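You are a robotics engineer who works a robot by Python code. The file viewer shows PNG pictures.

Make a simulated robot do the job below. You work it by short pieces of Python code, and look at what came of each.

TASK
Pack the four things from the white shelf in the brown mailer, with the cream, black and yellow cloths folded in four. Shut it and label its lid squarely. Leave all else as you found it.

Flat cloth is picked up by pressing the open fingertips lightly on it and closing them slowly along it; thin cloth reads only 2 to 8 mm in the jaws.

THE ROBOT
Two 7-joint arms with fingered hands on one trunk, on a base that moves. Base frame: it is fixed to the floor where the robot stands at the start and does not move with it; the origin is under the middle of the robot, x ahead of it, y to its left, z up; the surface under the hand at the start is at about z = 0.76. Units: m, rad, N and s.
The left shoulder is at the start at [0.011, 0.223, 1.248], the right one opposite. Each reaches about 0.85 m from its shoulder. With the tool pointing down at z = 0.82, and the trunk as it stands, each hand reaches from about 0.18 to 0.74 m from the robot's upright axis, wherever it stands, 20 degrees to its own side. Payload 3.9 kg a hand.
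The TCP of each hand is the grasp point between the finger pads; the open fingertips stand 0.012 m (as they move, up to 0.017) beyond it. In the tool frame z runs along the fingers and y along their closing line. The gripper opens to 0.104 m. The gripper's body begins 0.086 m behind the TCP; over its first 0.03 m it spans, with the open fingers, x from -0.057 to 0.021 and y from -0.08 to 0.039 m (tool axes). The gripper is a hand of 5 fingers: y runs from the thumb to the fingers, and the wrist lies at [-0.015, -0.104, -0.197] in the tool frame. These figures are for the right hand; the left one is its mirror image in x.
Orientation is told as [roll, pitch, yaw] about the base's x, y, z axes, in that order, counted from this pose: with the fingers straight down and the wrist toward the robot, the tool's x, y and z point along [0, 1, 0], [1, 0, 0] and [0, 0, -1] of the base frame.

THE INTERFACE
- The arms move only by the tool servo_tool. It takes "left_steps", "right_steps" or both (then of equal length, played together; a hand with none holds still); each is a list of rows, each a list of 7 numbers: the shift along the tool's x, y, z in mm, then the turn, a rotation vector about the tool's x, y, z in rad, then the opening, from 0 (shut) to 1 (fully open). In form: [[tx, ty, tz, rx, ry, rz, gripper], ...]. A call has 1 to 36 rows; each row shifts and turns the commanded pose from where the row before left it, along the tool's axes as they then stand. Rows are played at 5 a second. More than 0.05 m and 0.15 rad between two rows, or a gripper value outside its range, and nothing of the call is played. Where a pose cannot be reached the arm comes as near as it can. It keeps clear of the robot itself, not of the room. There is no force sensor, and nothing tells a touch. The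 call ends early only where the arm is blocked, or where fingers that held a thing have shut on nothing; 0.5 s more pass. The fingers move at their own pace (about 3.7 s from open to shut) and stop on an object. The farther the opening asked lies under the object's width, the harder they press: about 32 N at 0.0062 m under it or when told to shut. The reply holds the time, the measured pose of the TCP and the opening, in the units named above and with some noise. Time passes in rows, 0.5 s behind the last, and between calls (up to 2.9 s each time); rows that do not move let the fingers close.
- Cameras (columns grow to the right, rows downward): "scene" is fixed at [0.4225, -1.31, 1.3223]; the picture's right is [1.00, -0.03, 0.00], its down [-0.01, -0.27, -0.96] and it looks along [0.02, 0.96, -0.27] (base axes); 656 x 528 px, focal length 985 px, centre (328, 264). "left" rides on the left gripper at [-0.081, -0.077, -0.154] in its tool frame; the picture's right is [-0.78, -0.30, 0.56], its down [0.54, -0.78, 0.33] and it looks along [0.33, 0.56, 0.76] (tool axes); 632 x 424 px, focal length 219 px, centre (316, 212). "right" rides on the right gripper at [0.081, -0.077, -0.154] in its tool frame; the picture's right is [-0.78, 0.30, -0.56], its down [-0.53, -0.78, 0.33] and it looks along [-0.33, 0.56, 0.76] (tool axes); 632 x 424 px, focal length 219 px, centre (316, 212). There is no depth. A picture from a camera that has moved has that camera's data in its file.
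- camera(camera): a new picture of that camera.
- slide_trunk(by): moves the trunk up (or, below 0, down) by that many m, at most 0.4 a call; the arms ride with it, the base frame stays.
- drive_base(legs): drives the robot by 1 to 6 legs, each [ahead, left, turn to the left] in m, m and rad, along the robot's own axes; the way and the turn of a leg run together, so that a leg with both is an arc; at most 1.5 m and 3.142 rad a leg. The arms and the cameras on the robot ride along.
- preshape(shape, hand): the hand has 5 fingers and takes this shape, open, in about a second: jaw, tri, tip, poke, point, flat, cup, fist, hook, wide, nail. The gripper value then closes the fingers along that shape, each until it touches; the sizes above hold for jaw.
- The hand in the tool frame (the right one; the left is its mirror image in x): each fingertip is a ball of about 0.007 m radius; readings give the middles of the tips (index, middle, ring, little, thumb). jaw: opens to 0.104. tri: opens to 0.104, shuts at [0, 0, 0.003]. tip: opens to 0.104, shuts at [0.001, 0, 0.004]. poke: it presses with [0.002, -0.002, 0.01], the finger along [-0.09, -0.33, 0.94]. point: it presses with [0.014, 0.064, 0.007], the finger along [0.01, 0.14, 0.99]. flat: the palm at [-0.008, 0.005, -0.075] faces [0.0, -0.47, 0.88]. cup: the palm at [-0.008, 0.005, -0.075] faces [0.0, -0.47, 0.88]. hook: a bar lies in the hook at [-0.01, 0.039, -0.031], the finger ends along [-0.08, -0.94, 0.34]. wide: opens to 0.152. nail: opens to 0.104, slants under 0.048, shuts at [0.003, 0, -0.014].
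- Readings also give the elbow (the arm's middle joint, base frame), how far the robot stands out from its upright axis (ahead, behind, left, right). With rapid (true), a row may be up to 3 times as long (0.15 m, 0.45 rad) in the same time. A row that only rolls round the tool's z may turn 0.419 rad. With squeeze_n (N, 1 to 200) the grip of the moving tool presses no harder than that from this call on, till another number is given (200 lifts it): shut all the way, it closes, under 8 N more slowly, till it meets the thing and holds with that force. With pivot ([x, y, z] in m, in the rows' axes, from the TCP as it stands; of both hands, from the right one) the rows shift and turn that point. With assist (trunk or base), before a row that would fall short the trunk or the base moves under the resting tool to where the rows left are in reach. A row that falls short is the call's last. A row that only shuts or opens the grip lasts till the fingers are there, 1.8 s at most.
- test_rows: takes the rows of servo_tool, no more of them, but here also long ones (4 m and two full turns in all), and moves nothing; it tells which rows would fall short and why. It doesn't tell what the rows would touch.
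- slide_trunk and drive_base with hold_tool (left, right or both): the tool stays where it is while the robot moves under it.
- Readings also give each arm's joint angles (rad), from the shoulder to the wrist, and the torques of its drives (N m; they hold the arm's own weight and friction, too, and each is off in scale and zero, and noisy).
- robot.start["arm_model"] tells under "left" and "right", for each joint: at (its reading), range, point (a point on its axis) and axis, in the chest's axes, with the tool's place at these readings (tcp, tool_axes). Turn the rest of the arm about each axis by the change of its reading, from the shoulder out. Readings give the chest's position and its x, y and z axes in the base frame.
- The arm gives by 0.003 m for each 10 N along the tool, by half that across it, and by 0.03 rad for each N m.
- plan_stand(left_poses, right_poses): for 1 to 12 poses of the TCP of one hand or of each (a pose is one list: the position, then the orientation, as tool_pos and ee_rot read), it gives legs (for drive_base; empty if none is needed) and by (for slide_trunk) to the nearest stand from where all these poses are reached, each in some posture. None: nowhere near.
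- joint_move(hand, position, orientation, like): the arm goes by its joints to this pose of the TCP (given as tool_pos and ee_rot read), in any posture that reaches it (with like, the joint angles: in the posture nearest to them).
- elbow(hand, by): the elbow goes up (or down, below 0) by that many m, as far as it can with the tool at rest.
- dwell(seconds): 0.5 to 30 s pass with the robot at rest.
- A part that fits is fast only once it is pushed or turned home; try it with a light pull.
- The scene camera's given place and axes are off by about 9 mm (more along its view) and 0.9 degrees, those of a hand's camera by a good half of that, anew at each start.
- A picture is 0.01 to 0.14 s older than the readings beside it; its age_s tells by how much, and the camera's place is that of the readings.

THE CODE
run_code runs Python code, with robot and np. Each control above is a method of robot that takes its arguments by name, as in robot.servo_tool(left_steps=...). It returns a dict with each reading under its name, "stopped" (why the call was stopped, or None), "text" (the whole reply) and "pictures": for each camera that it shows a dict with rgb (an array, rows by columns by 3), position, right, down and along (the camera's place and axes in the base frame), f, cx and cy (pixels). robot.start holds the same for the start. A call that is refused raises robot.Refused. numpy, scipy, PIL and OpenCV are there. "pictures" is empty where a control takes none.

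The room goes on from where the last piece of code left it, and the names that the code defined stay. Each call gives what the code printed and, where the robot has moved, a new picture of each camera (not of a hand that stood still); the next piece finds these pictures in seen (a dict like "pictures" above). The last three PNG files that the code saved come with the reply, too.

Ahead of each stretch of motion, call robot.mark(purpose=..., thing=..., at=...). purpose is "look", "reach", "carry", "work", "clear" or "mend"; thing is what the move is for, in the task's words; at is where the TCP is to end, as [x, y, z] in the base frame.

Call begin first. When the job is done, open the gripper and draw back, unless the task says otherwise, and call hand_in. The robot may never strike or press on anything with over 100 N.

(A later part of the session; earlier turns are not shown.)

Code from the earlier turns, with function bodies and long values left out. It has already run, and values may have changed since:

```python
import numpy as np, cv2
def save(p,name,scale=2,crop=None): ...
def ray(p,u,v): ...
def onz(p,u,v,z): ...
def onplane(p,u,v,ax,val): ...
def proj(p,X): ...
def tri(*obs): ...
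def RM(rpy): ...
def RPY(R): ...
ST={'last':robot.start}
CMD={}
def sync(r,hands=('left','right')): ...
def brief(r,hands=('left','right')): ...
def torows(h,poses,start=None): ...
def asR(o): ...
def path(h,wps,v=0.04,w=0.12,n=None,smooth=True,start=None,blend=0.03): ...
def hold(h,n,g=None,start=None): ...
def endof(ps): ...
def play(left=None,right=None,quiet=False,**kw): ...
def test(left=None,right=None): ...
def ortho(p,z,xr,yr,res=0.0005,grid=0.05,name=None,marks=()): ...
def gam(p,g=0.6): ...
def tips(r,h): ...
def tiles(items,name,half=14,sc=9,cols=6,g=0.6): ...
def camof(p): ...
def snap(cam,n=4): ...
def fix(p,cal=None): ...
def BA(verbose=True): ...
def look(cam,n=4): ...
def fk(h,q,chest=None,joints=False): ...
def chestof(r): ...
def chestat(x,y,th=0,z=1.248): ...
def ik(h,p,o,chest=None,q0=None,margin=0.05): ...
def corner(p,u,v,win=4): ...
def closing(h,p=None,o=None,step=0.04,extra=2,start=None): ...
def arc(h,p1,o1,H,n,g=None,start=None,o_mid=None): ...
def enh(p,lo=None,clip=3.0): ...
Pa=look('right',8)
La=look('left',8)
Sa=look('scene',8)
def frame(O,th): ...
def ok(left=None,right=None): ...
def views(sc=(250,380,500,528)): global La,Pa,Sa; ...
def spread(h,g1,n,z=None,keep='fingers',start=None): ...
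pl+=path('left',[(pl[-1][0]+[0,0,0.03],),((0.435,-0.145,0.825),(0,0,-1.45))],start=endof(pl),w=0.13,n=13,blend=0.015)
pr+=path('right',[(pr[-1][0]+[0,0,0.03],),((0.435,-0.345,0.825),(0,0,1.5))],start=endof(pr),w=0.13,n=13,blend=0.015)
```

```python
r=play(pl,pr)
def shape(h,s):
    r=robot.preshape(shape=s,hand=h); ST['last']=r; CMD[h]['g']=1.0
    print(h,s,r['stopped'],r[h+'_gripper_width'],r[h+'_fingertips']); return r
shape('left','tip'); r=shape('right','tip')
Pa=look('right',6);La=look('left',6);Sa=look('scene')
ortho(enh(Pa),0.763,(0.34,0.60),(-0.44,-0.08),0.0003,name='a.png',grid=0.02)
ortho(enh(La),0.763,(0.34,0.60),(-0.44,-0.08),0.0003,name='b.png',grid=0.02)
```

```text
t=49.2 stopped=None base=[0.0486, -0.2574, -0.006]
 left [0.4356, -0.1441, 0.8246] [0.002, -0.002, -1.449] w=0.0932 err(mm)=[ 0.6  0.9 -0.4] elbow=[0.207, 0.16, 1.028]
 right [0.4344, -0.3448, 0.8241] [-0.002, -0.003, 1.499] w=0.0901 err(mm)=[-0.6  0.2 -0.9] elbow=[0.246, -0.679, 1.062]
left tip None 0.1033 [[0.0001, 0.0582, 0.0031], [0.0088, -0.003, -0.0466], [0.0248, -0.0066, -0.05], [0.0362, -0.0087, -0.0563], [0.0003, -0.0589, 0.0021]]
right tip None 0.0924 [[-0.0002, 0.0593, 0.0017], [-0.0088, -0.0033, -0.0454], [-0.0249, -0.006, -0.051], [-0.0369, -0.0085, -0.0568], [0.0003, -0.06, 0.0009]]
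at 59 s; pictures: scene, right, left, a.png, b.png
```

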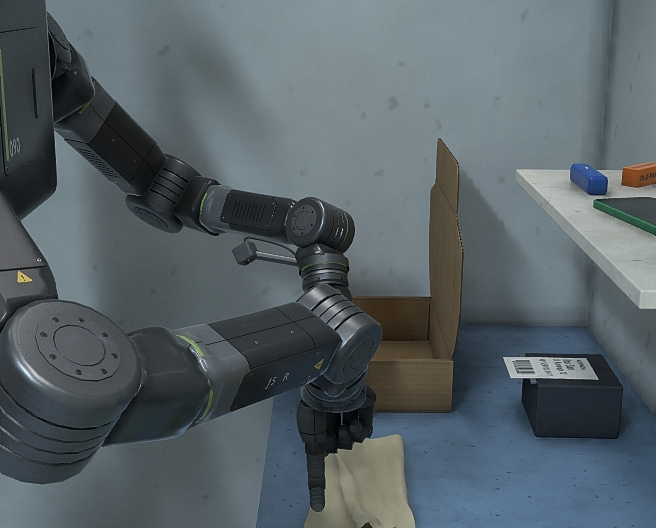

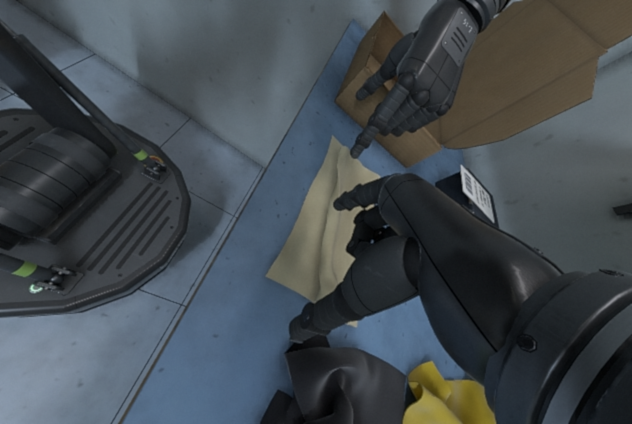

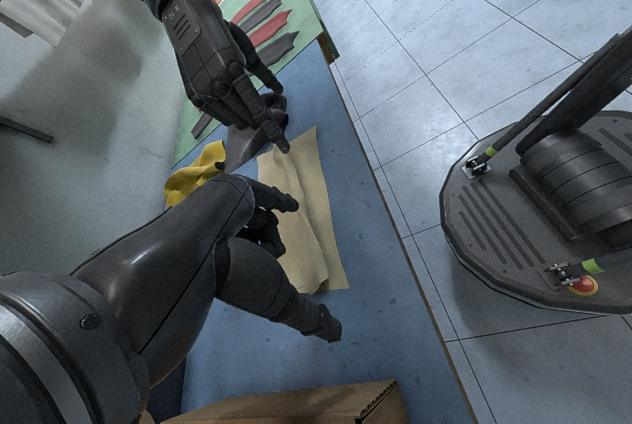

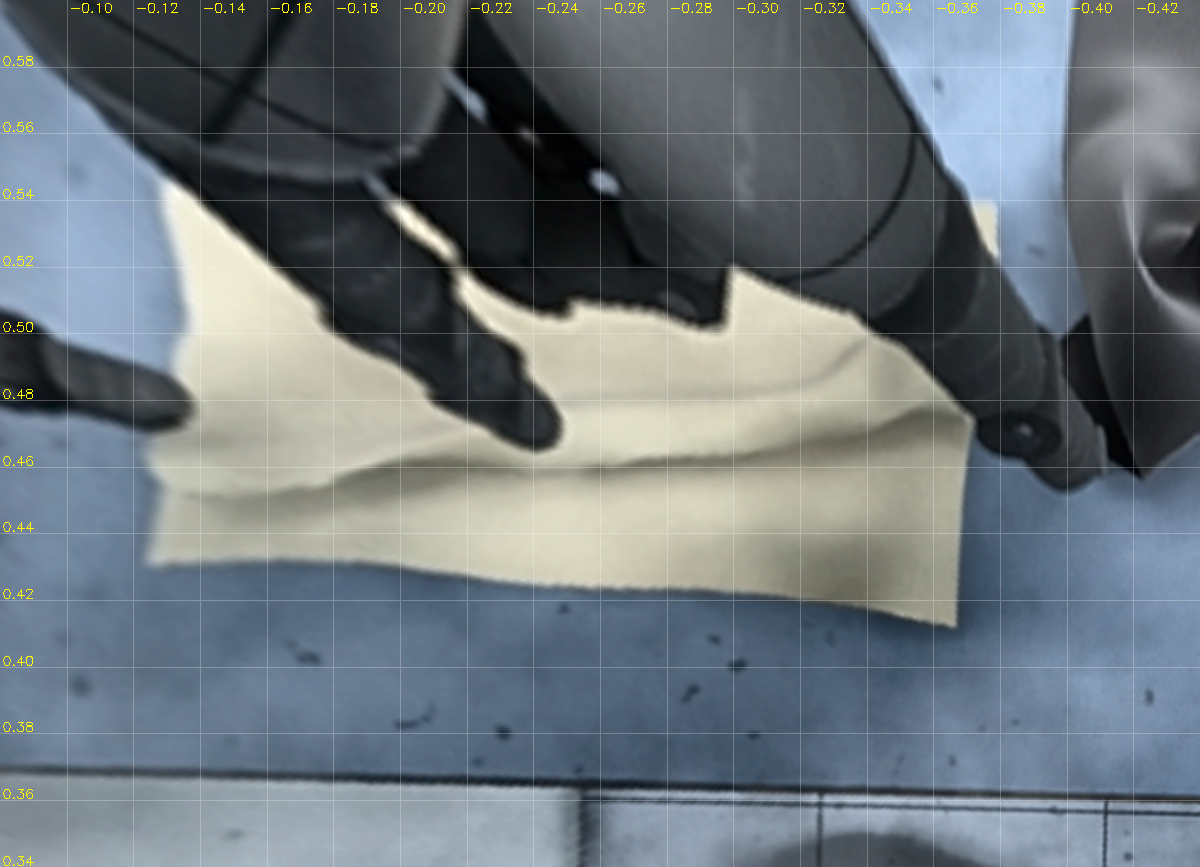

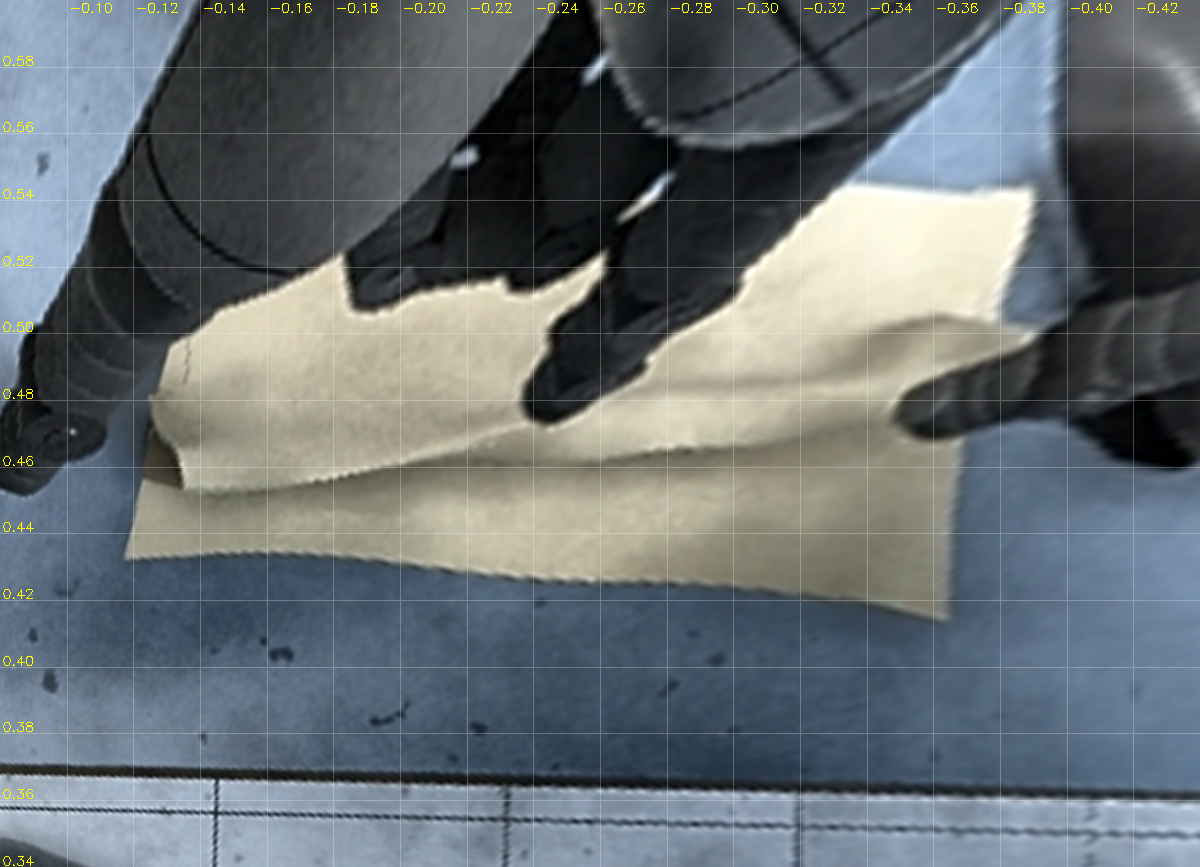

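```python
robot.mark(purpose='mend',thing='cream cloth',at=[0.442,-0.154,0.77])
pl=path('left',[((0.442,-0.154,0.782),(0,0,-1.57),0.32)],n=13); pr=path('right',[((0.428,-0.334,0.782),(0,0,1.41),0.32)],n=13)
pl+=path('left',[((0.442,-0.154,0.7695),)],n=3,start=endof(pl)); pr+=path('right',[((0.428,-0.334,0.7695),)],n=3,start=endof(pr))
if ok(pl,pr):
    r=play(pl,pr); print(tips(r,'left')[[0,4]],tips(r,'right')[[0,4]]); views()
```

```text
t=63.8 stopped=None base=[0.0486, -0.2574, -0.006]
 left [0.442, -0.1547, 0.7726] [0.002, -0.004, -1.567] w=0.0311 err(mm)=[ 0.  -0.7  3.1] elbow=[0.217, 0.131, 1.013]
 right [0.4279, -0.3313, 0.7721] [0.0, -0.002, 1.407] w=0.0298 err(mm)=[-0.1  2.7  2.6] elbow=[0.236, -0.663, 1.038]
[[ 0.442  -0.1764  0.7687]
 [ 0.4421 -0.1318  0.7689]] [[ 0.4315 -0.309   0.7682]
 [ 0.4239 -0.3515  0.7691]]
at 64 s; pictures: scene, right, left, a.png, b.png, c.png
```

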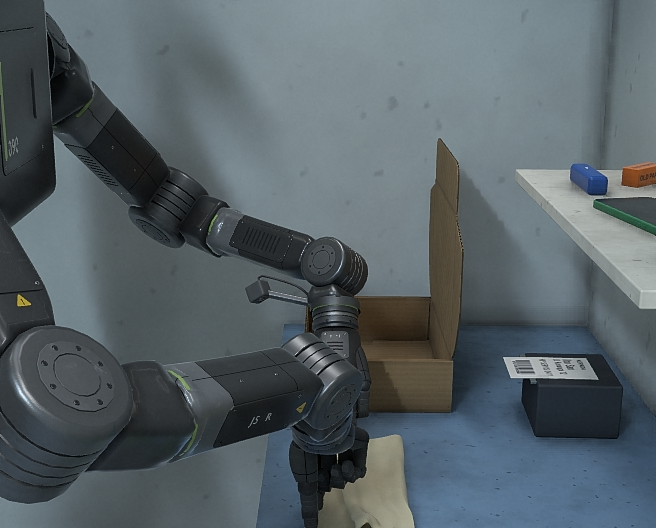

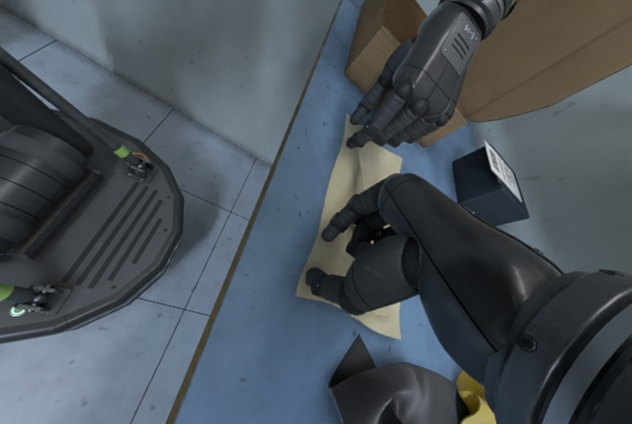

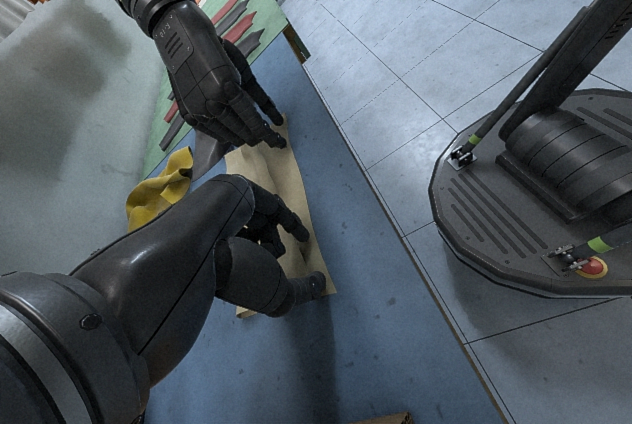

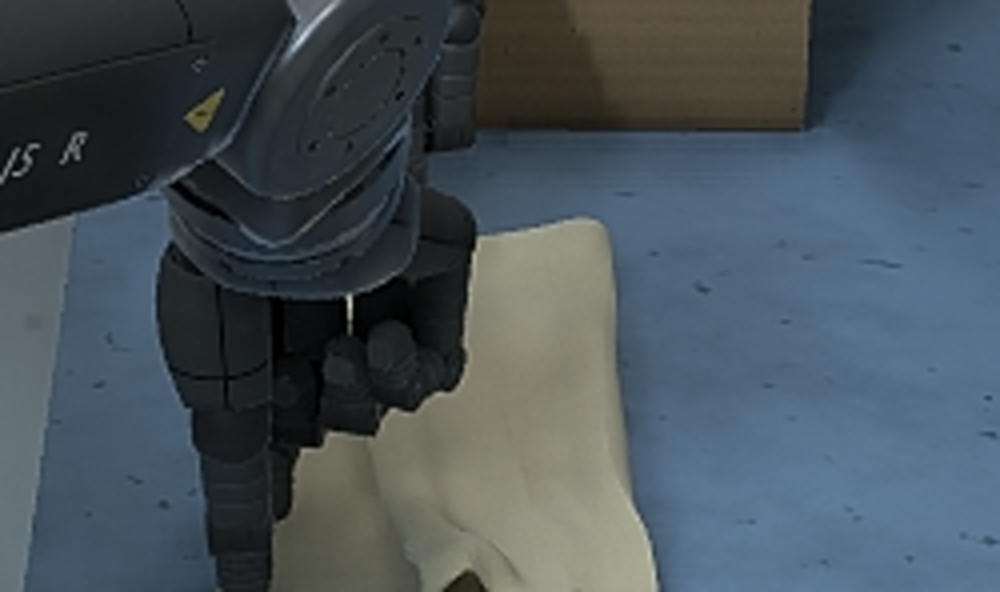

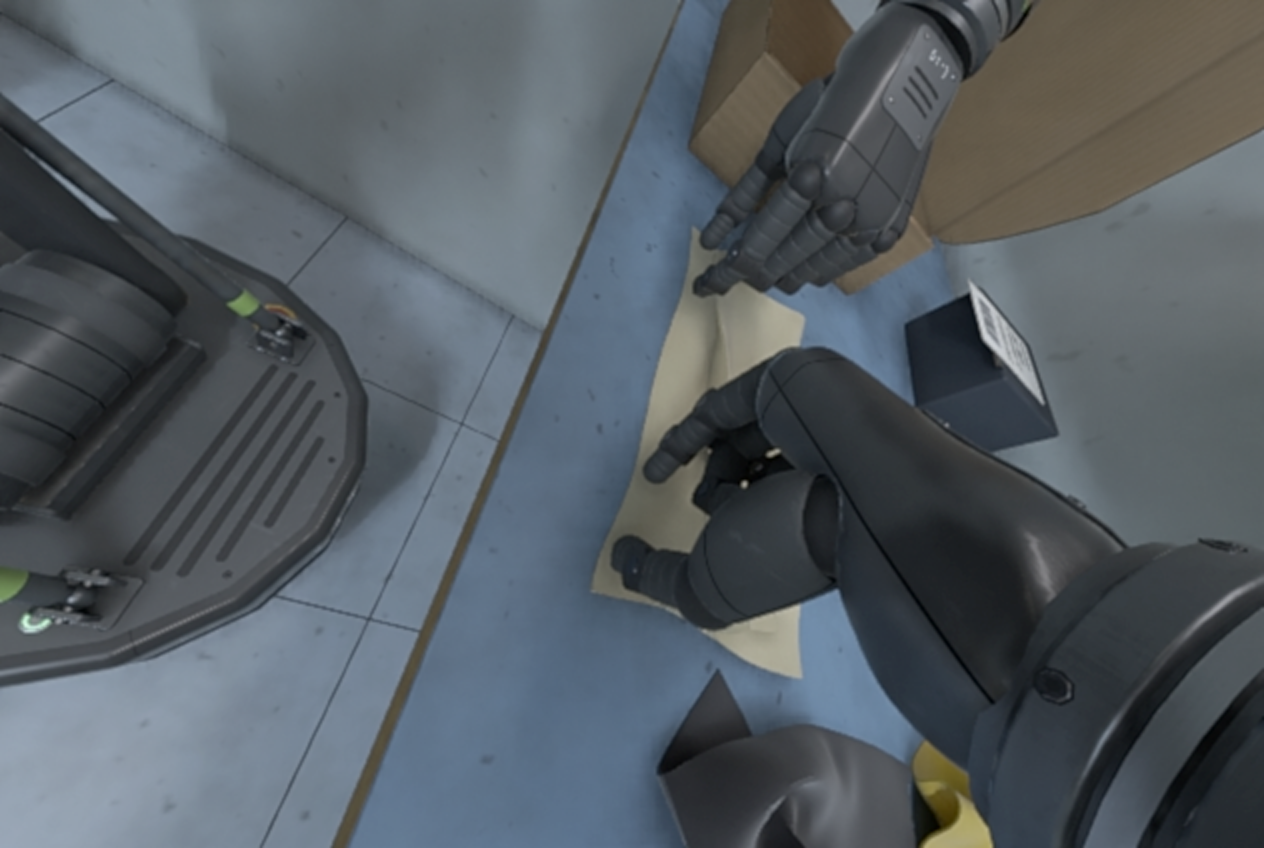

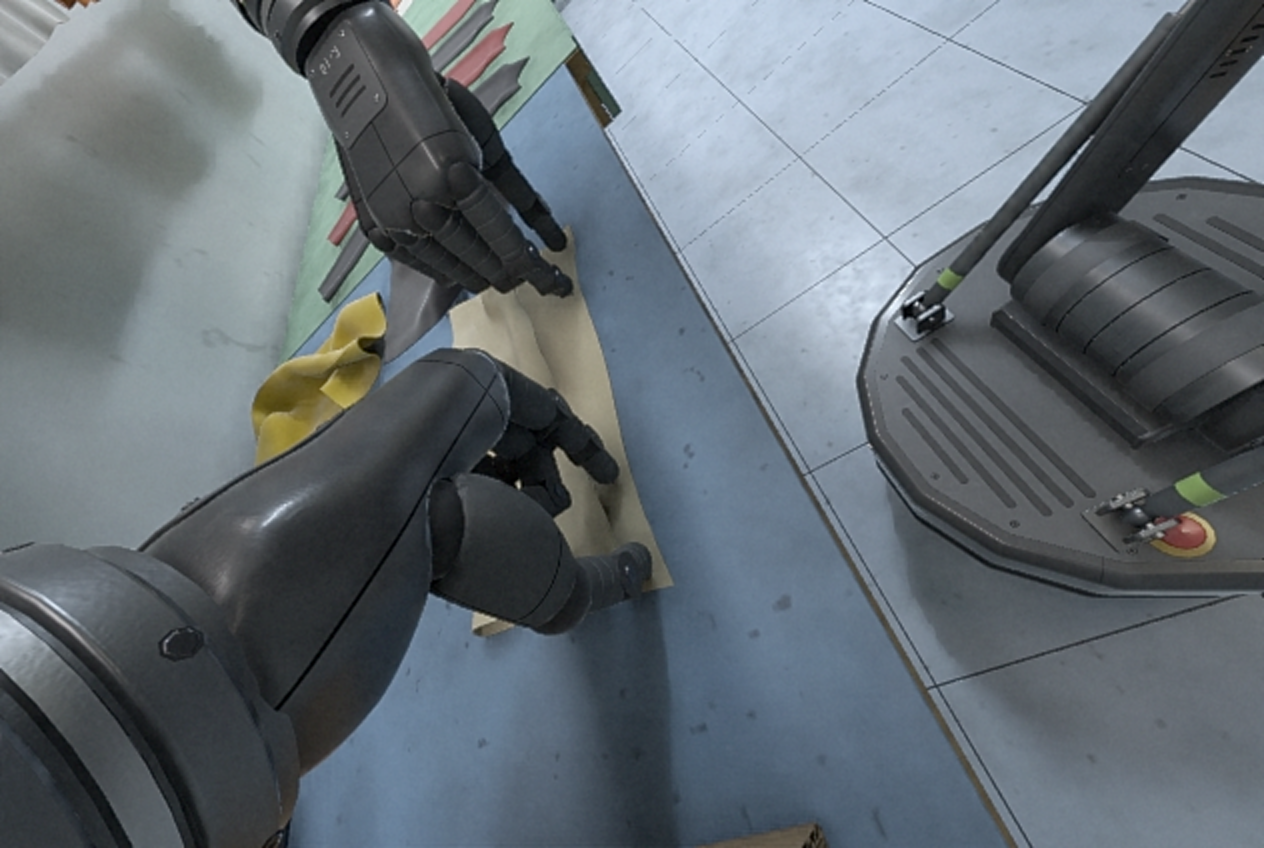

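```python
robot.mark(purpose='mend',thing='cream cloth',at=[0.44,-0.166,0.81])
pl=closing('left',p=CMD['left']['p']+CMD['left']['R'][:,1]*0.012+[0,0,0.0005]); pr=closing('right',p=CMD['right']['p']+CMD['right']['R'][:,1]*0.012+[0,0,0.0005])
pl+=path('left',[(pl[-1][0]+[0,0,0.04],)],n=5,start=endof(pl)); pr+=path('right',[(pr[-1][0]+[0.005,0,0.04],)],n=5,start=endof(pr))
if ok(pl,pr):
    r=play(pl,pr); print(tips(r,'left')[[0,4]],tips(r,'right')[[0,4]]); views()
```

```text
time: 67.0
left_tool_pos: [0.4418, -0.1656, 0.8067]
left_ee_rot: [-0.002, -0.002, -1.567]
left_gripper_width: 0.0
left_shape: tip
left_fingertips: [[-0.0007, 0.0053, 0.0057], [0.0097, -0.0033, -0.0459], [0.0236, -0.0069, -0.0558], [0.0359, -0.0081, -0.0619], [0.0017, -0.0051, 0.0039]]
left_joint angles: [0.583, 0.592, -0.913, 1.616, 1.309, -1.143, -0.932]
left_joint torques: [10.75, 2.81, 5.09, 3.42, 0.67, 0.42, 0.08]
left_elbow: [0.224, 0.134, 1.02]
right_tool_pos: [0.4344, -0.3215, 0.8055]
right_ee_rot: [0.002, 0.002, 1.407]
right_gripper_width: 0.0032
right_shape: tip
right_fingertips: [[0.0019, 0.005, 0.0032], [-0.0077, -0.0023, -0.0588], [-0.0248, -0.0038, -0.0657], [-0.037, -0.0053, -0.0695], [-0.0011, -0.0071, 0.0026]]
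right_joint angles: [0.719, 0.641, -1.189, 1.696, 1.236, -0.908, -0.583]
right_joint torques: [13.3, 2.44, 6.41, 4.71, 0.25, 0.43, -0.15]
right_elbow: [0.246, -0.663, 1.046]
left joints allow a turn about the tool's z of: [2.618, -2.618]
right joints allow a turn about the tool's z of: [2.443, -2.793]
trunk travel left (down, up): [-0.362, 0.03]
robot x, y, heading: [0.0486, -0.2574, -0.006]
stands out: [0.46, 0.32, 0.47, 0.48]
chest position: [0.0222, -0.2585, 1.2476]
chest axes: [[1.0, 0.0007, -0.0051], [-0.0007, 1.0, 0.0], [0.0051, 0.0, 1.0]]
stopped in row 15 (left hand): the held thing left the tool; the commanded pose is now the measured one
t=67.0 stopped=stopped in row 15 (left hand): the held thing left the tool; the commanded pose is now the measured one base=[0.0486, -0.2574, -0.006]
 left [0.4418, -0.1656, 0.8067] [-0.002, -0.002, -1.567] w=0.0000 err(mm)=[0. 0. 0.] elbow=[0.224, 0.134, 1.02]
 right [0.4344, -0.3215, 0.8055] [0.002, 0.002, 1.407] w=0.0032 err(mm)=[0. 0. 0.] elbow=[0.246, -0.663, 1.046]
[[ 0.4411 -0.1709  0.801 ]
 [ 0.4435 -0.1605  0.8028]] [[ 0.4333 -0.3163  0.8023]
 [ 0.4343 -0.3287  0.8029]]
at 73 s; pictures: scene, right, left, a.png, b.png, c.png
```

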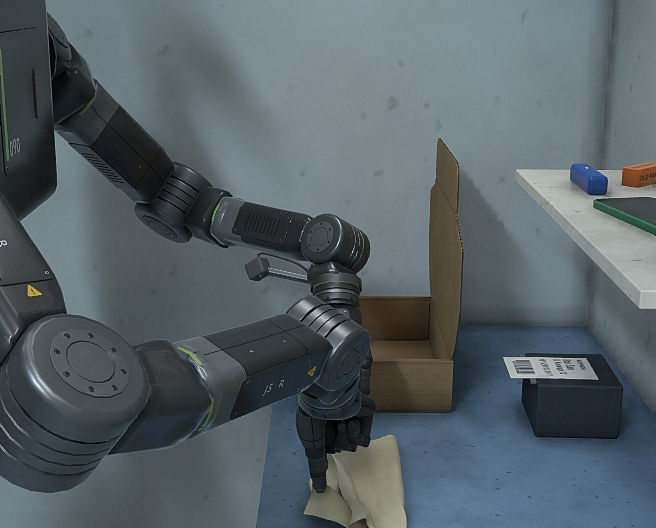

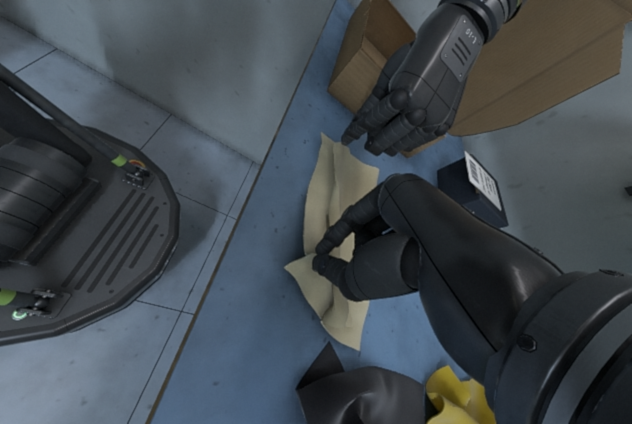

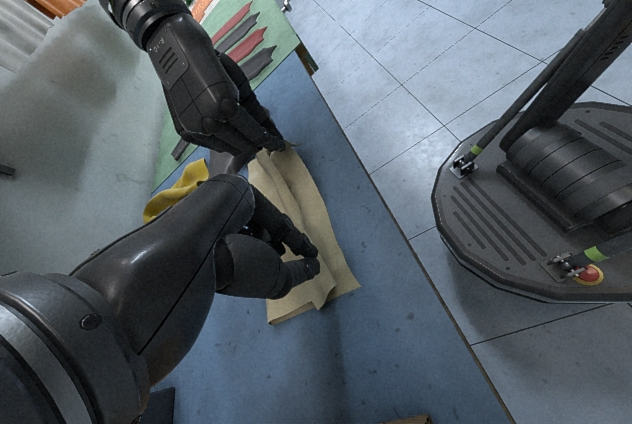

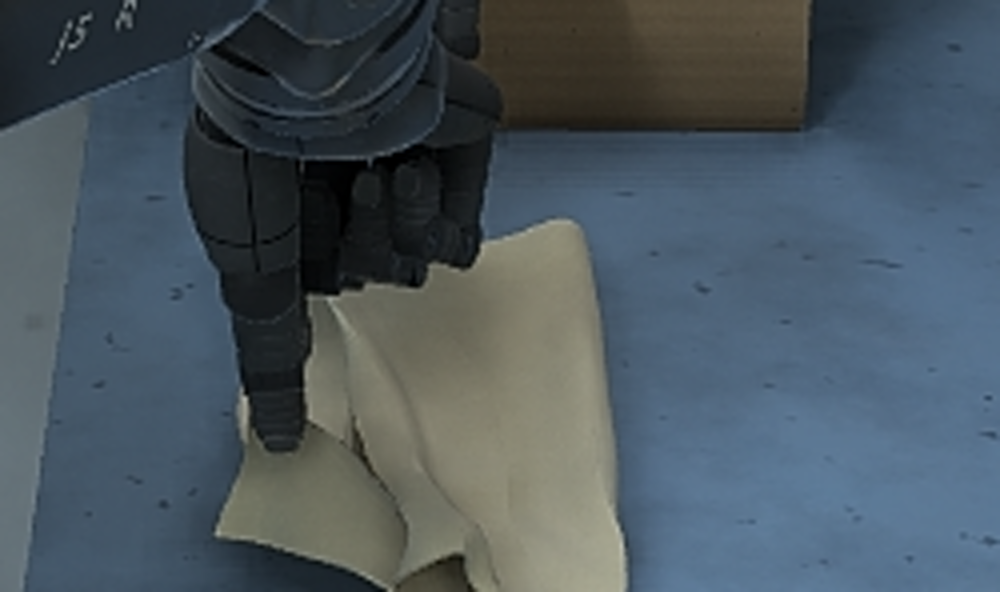

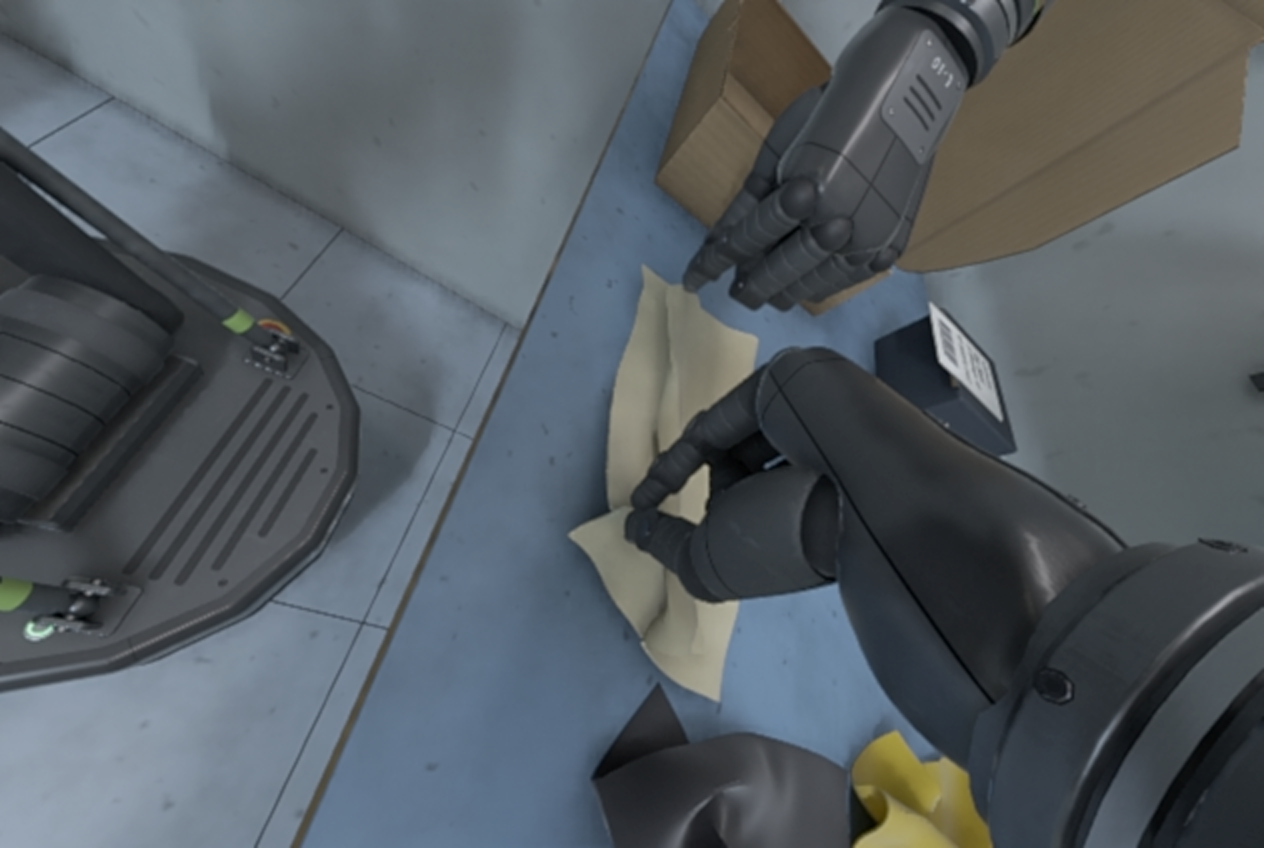

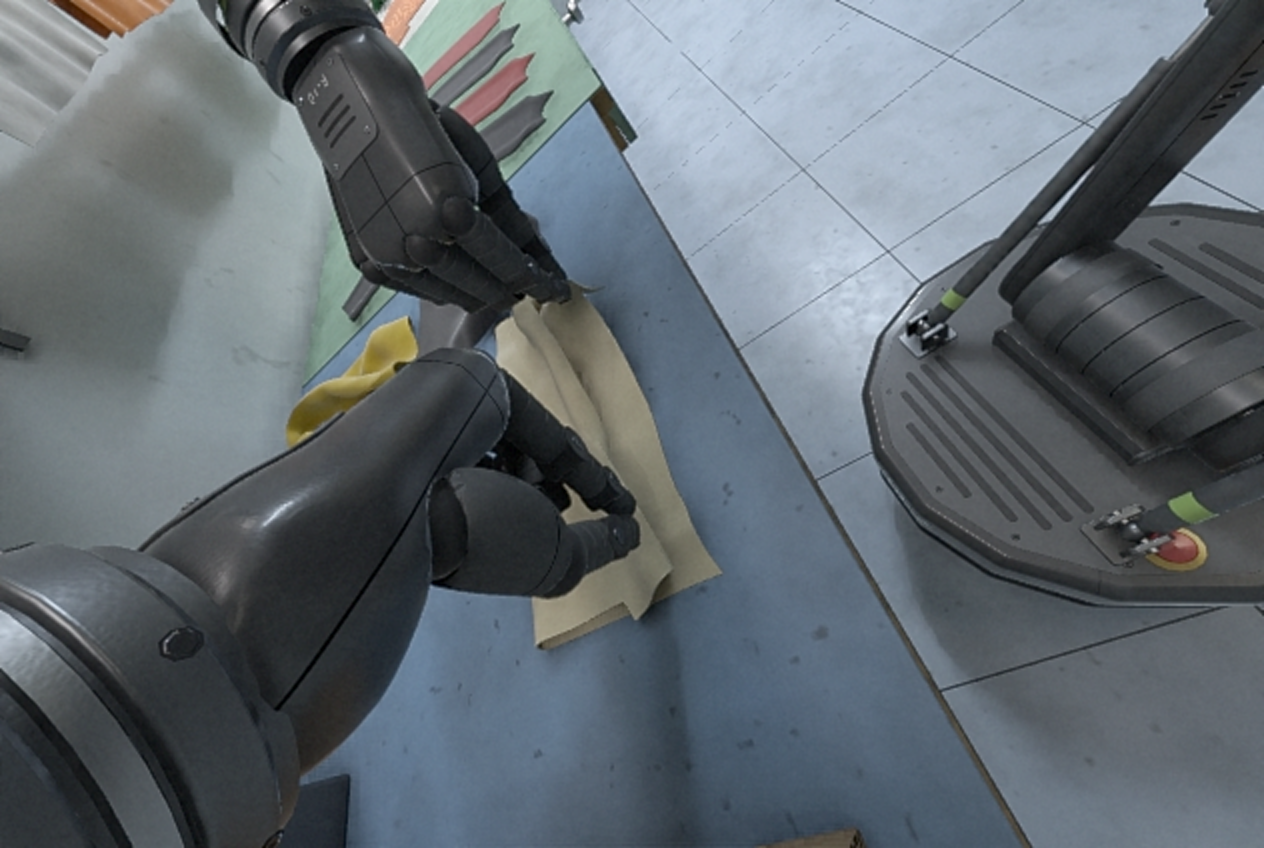

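```python
ortho(enh(Pa),0.763,(0.36,0.58),(-0.34,-0.08),0.0003,name='a.png',grid=0.02)
ortho(enh(La),0.763,(0.36,0.58),(-0.34,-0.08),0.0003,name='b.png',grid=0.02)
print(tri((Pa,321.5,132),(La,360.5,286.5)))
```

```text
(array([ 0.4243, -0.1321,  0.7596]), [array([0.5, 0.2]), array([ 0.8, -0.3])])
at 73 s; pictures: a.png, b.png
```

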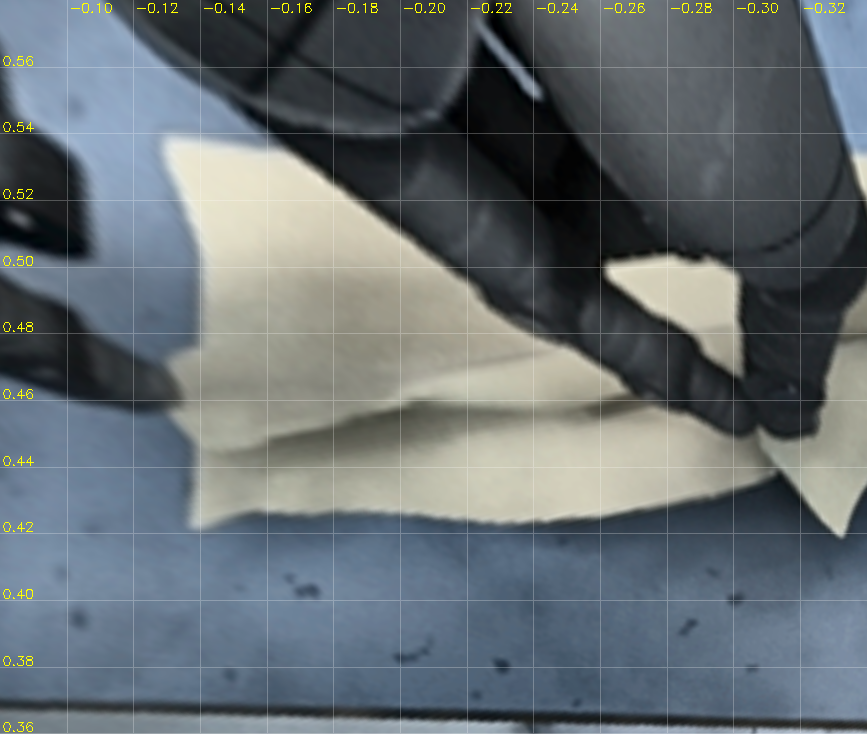

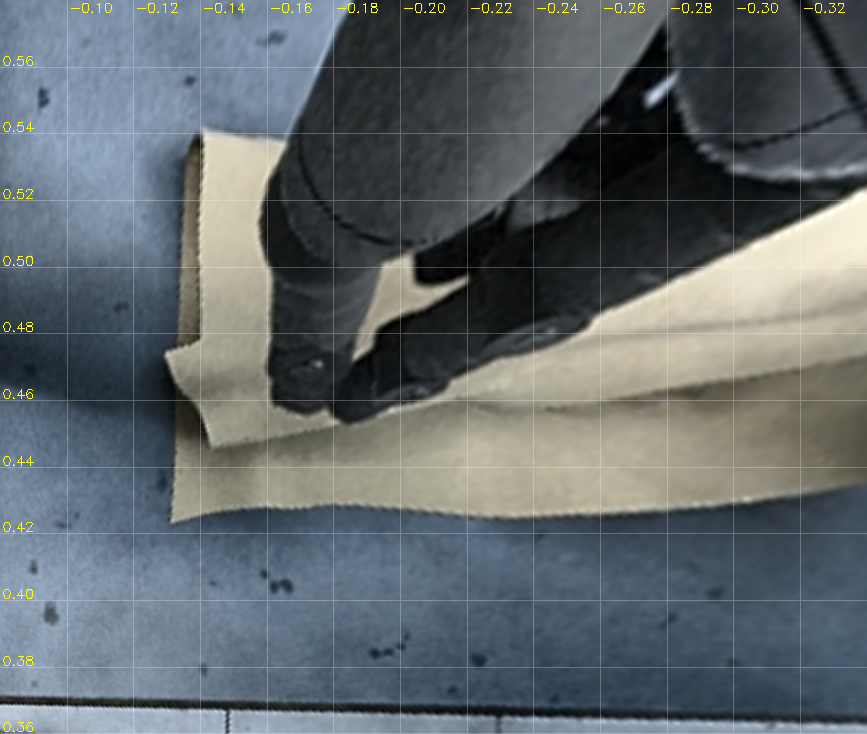

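```python
robot.mark(purpose='mend',thing='cream cloth',at=[0.441,-0.172,0.77])
pl=path('left',[((0.441,-0.172,0.783),(0,0,-1.47),0.45)],n=9,smooth=False)
pl+=path('left',[((0.441,-0.172,0.7695),)],n=3,start=endof(pl))
pl+=closing('left',p=pl[-1][0]+pl[-1][1][:,1]*0.010,start=endof(pl))
if ok(pl):
    r=play(pl); print(tips(r,'left')[[0,4]],r['left_fingertips']); views()
    save(gam(La,0.8),'c.png',6,(250,180,400,330))
```

```text
t=83.2 stopped=None base=[0.0486, -0.2574, -0.006]
 left [0.4419, -0.1811, 0.7713] [-0.002, -0.002, -1.468] w=0.0071 err(mm)=[-0.1  0.8  1.8] elbow=[0.216, 0.12, 1.004]
[[ 0.4404 -0.1886  0.7691]
 [ 0.441  -0.1735  0.7702]] [[-0.0023, 0.0073, 0.0022], [0.008, -0.0013, -0.0591], [0.0253, -0.0051, -0.0651], [0.0376, -0.0054, -0.0702], [-0.0001, -0.0077, 0.0011]]
at 83 s; pictures: scene, left, a.png, b.png, c.png
```

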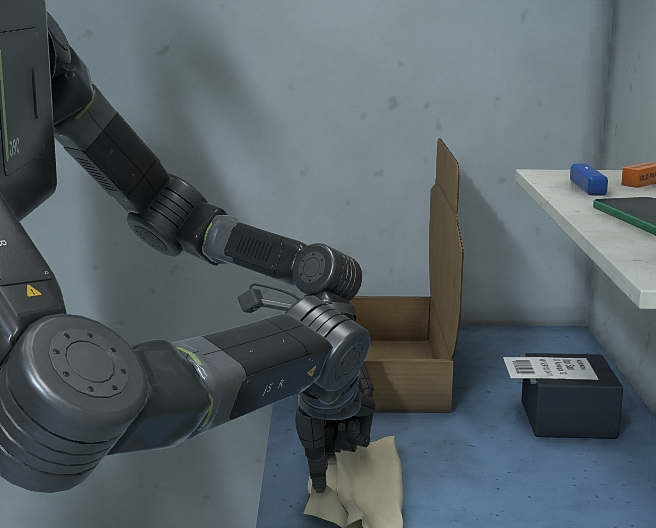

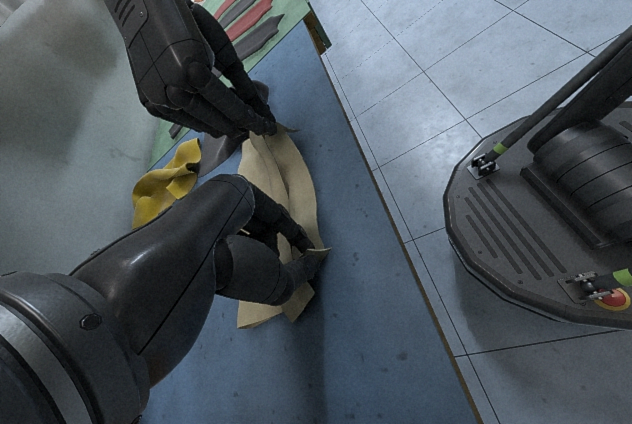

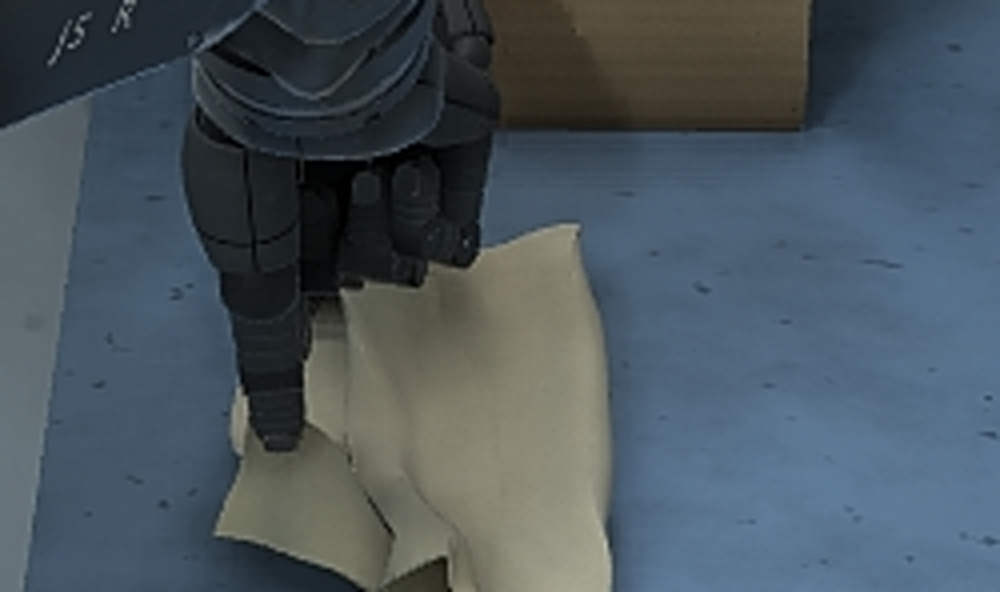

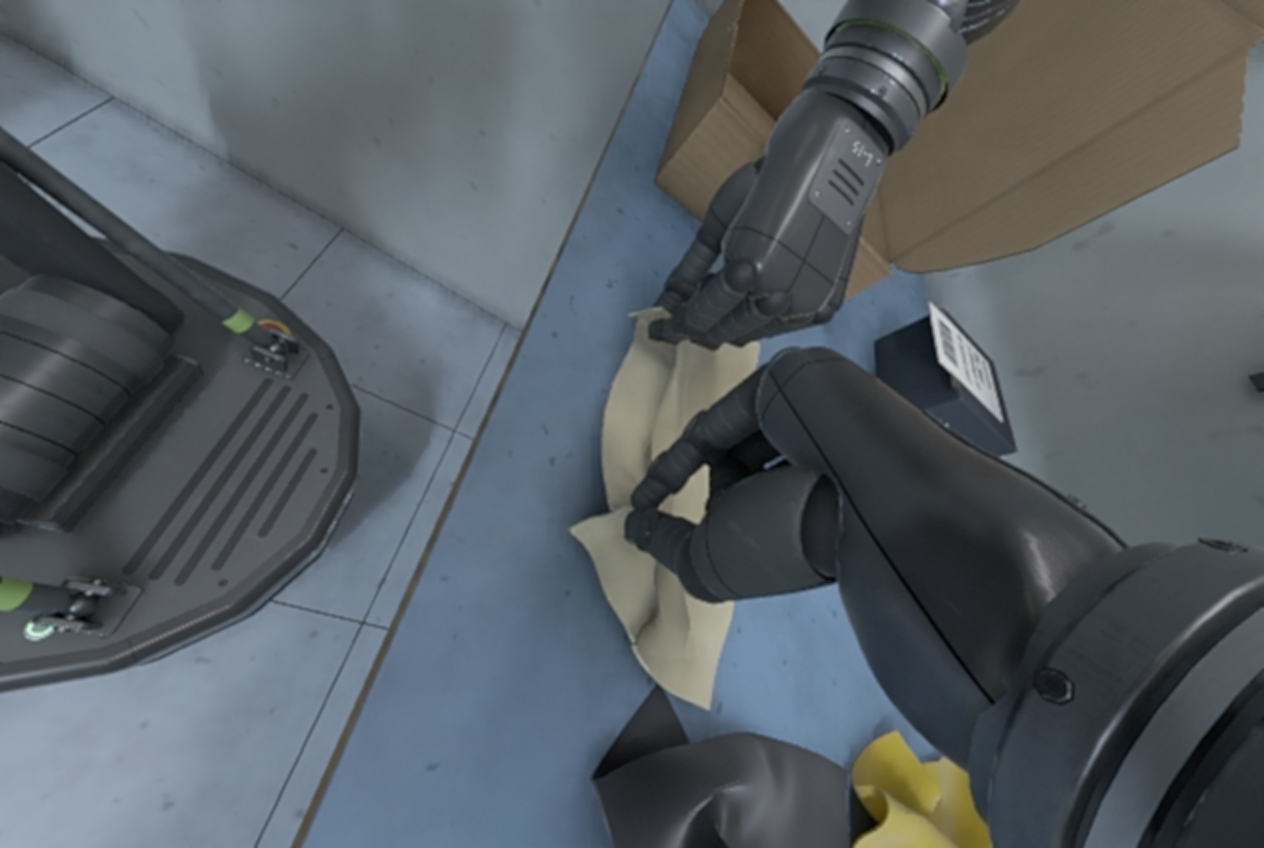

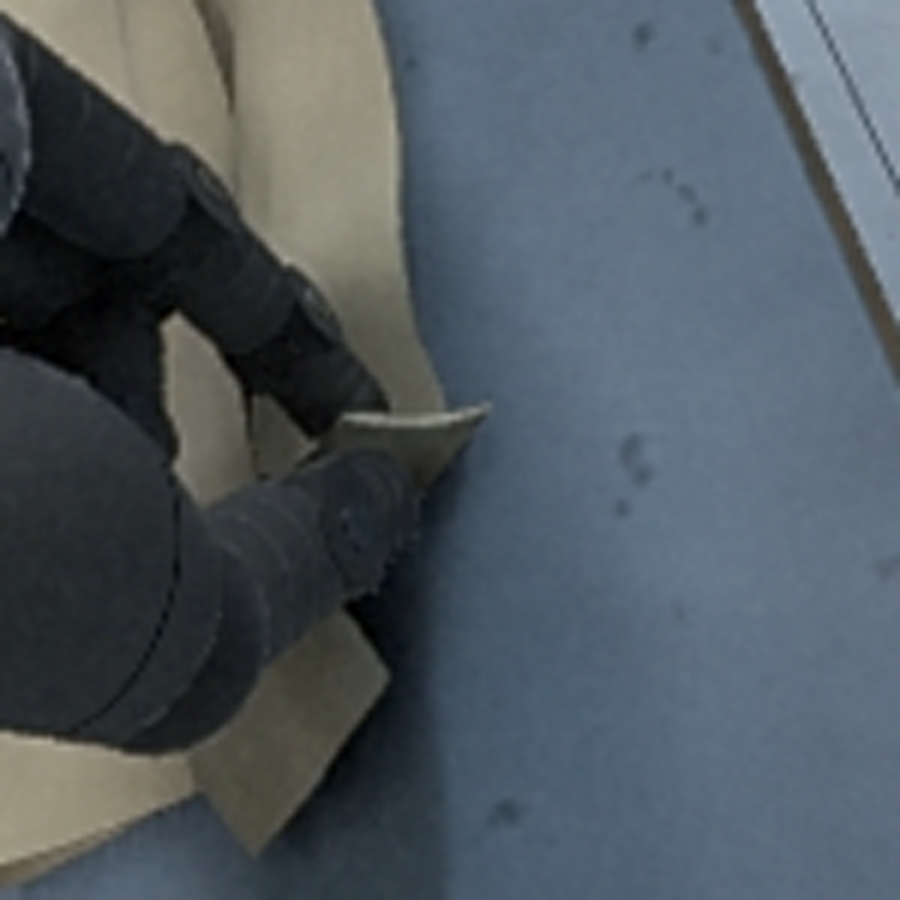

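```python
robot.mark(purpose='mend',thing='cream cloth',at=[0.43,-0.178,1.03])
pl=path('left',[((0.45,-0.179,0.83),(0,0,-1.5)),((0.46,-0.178,0.92),),((0.43,-0.178,1.03),)],v=0.022,n=15)
pr=path('right',[((0.45,-0.322,0.84),(0,0,1.48)),((0.46,-0.323,0.92),),((0.43,-0.323,1.03),)],v=0.02,n=15)
if ok(pl,pr):
    r=play(pl,pr); views((250,230,500,528))
```

```text
t=86.7 stopped=None base=[0.0486, -0.2574, -0.006]
 left [0.4305, -0.1774, 1.03] [-0.002, -0.002, -1.499] w=0.0071 err(mm)=[0.5 0.6 0. ] elbow=[0.281, 0.148, 1.089]
 right [0.4299, -0.3232, 1.03] [0.003, 0.004, 1.477] w=0.0025 err(mm)=[-0.1 -0.2  0. ] elbow=[0.296, -0.681, 1.134]
at 89 s; pictures: scene, right, left, a.png, b.png, c.png
```

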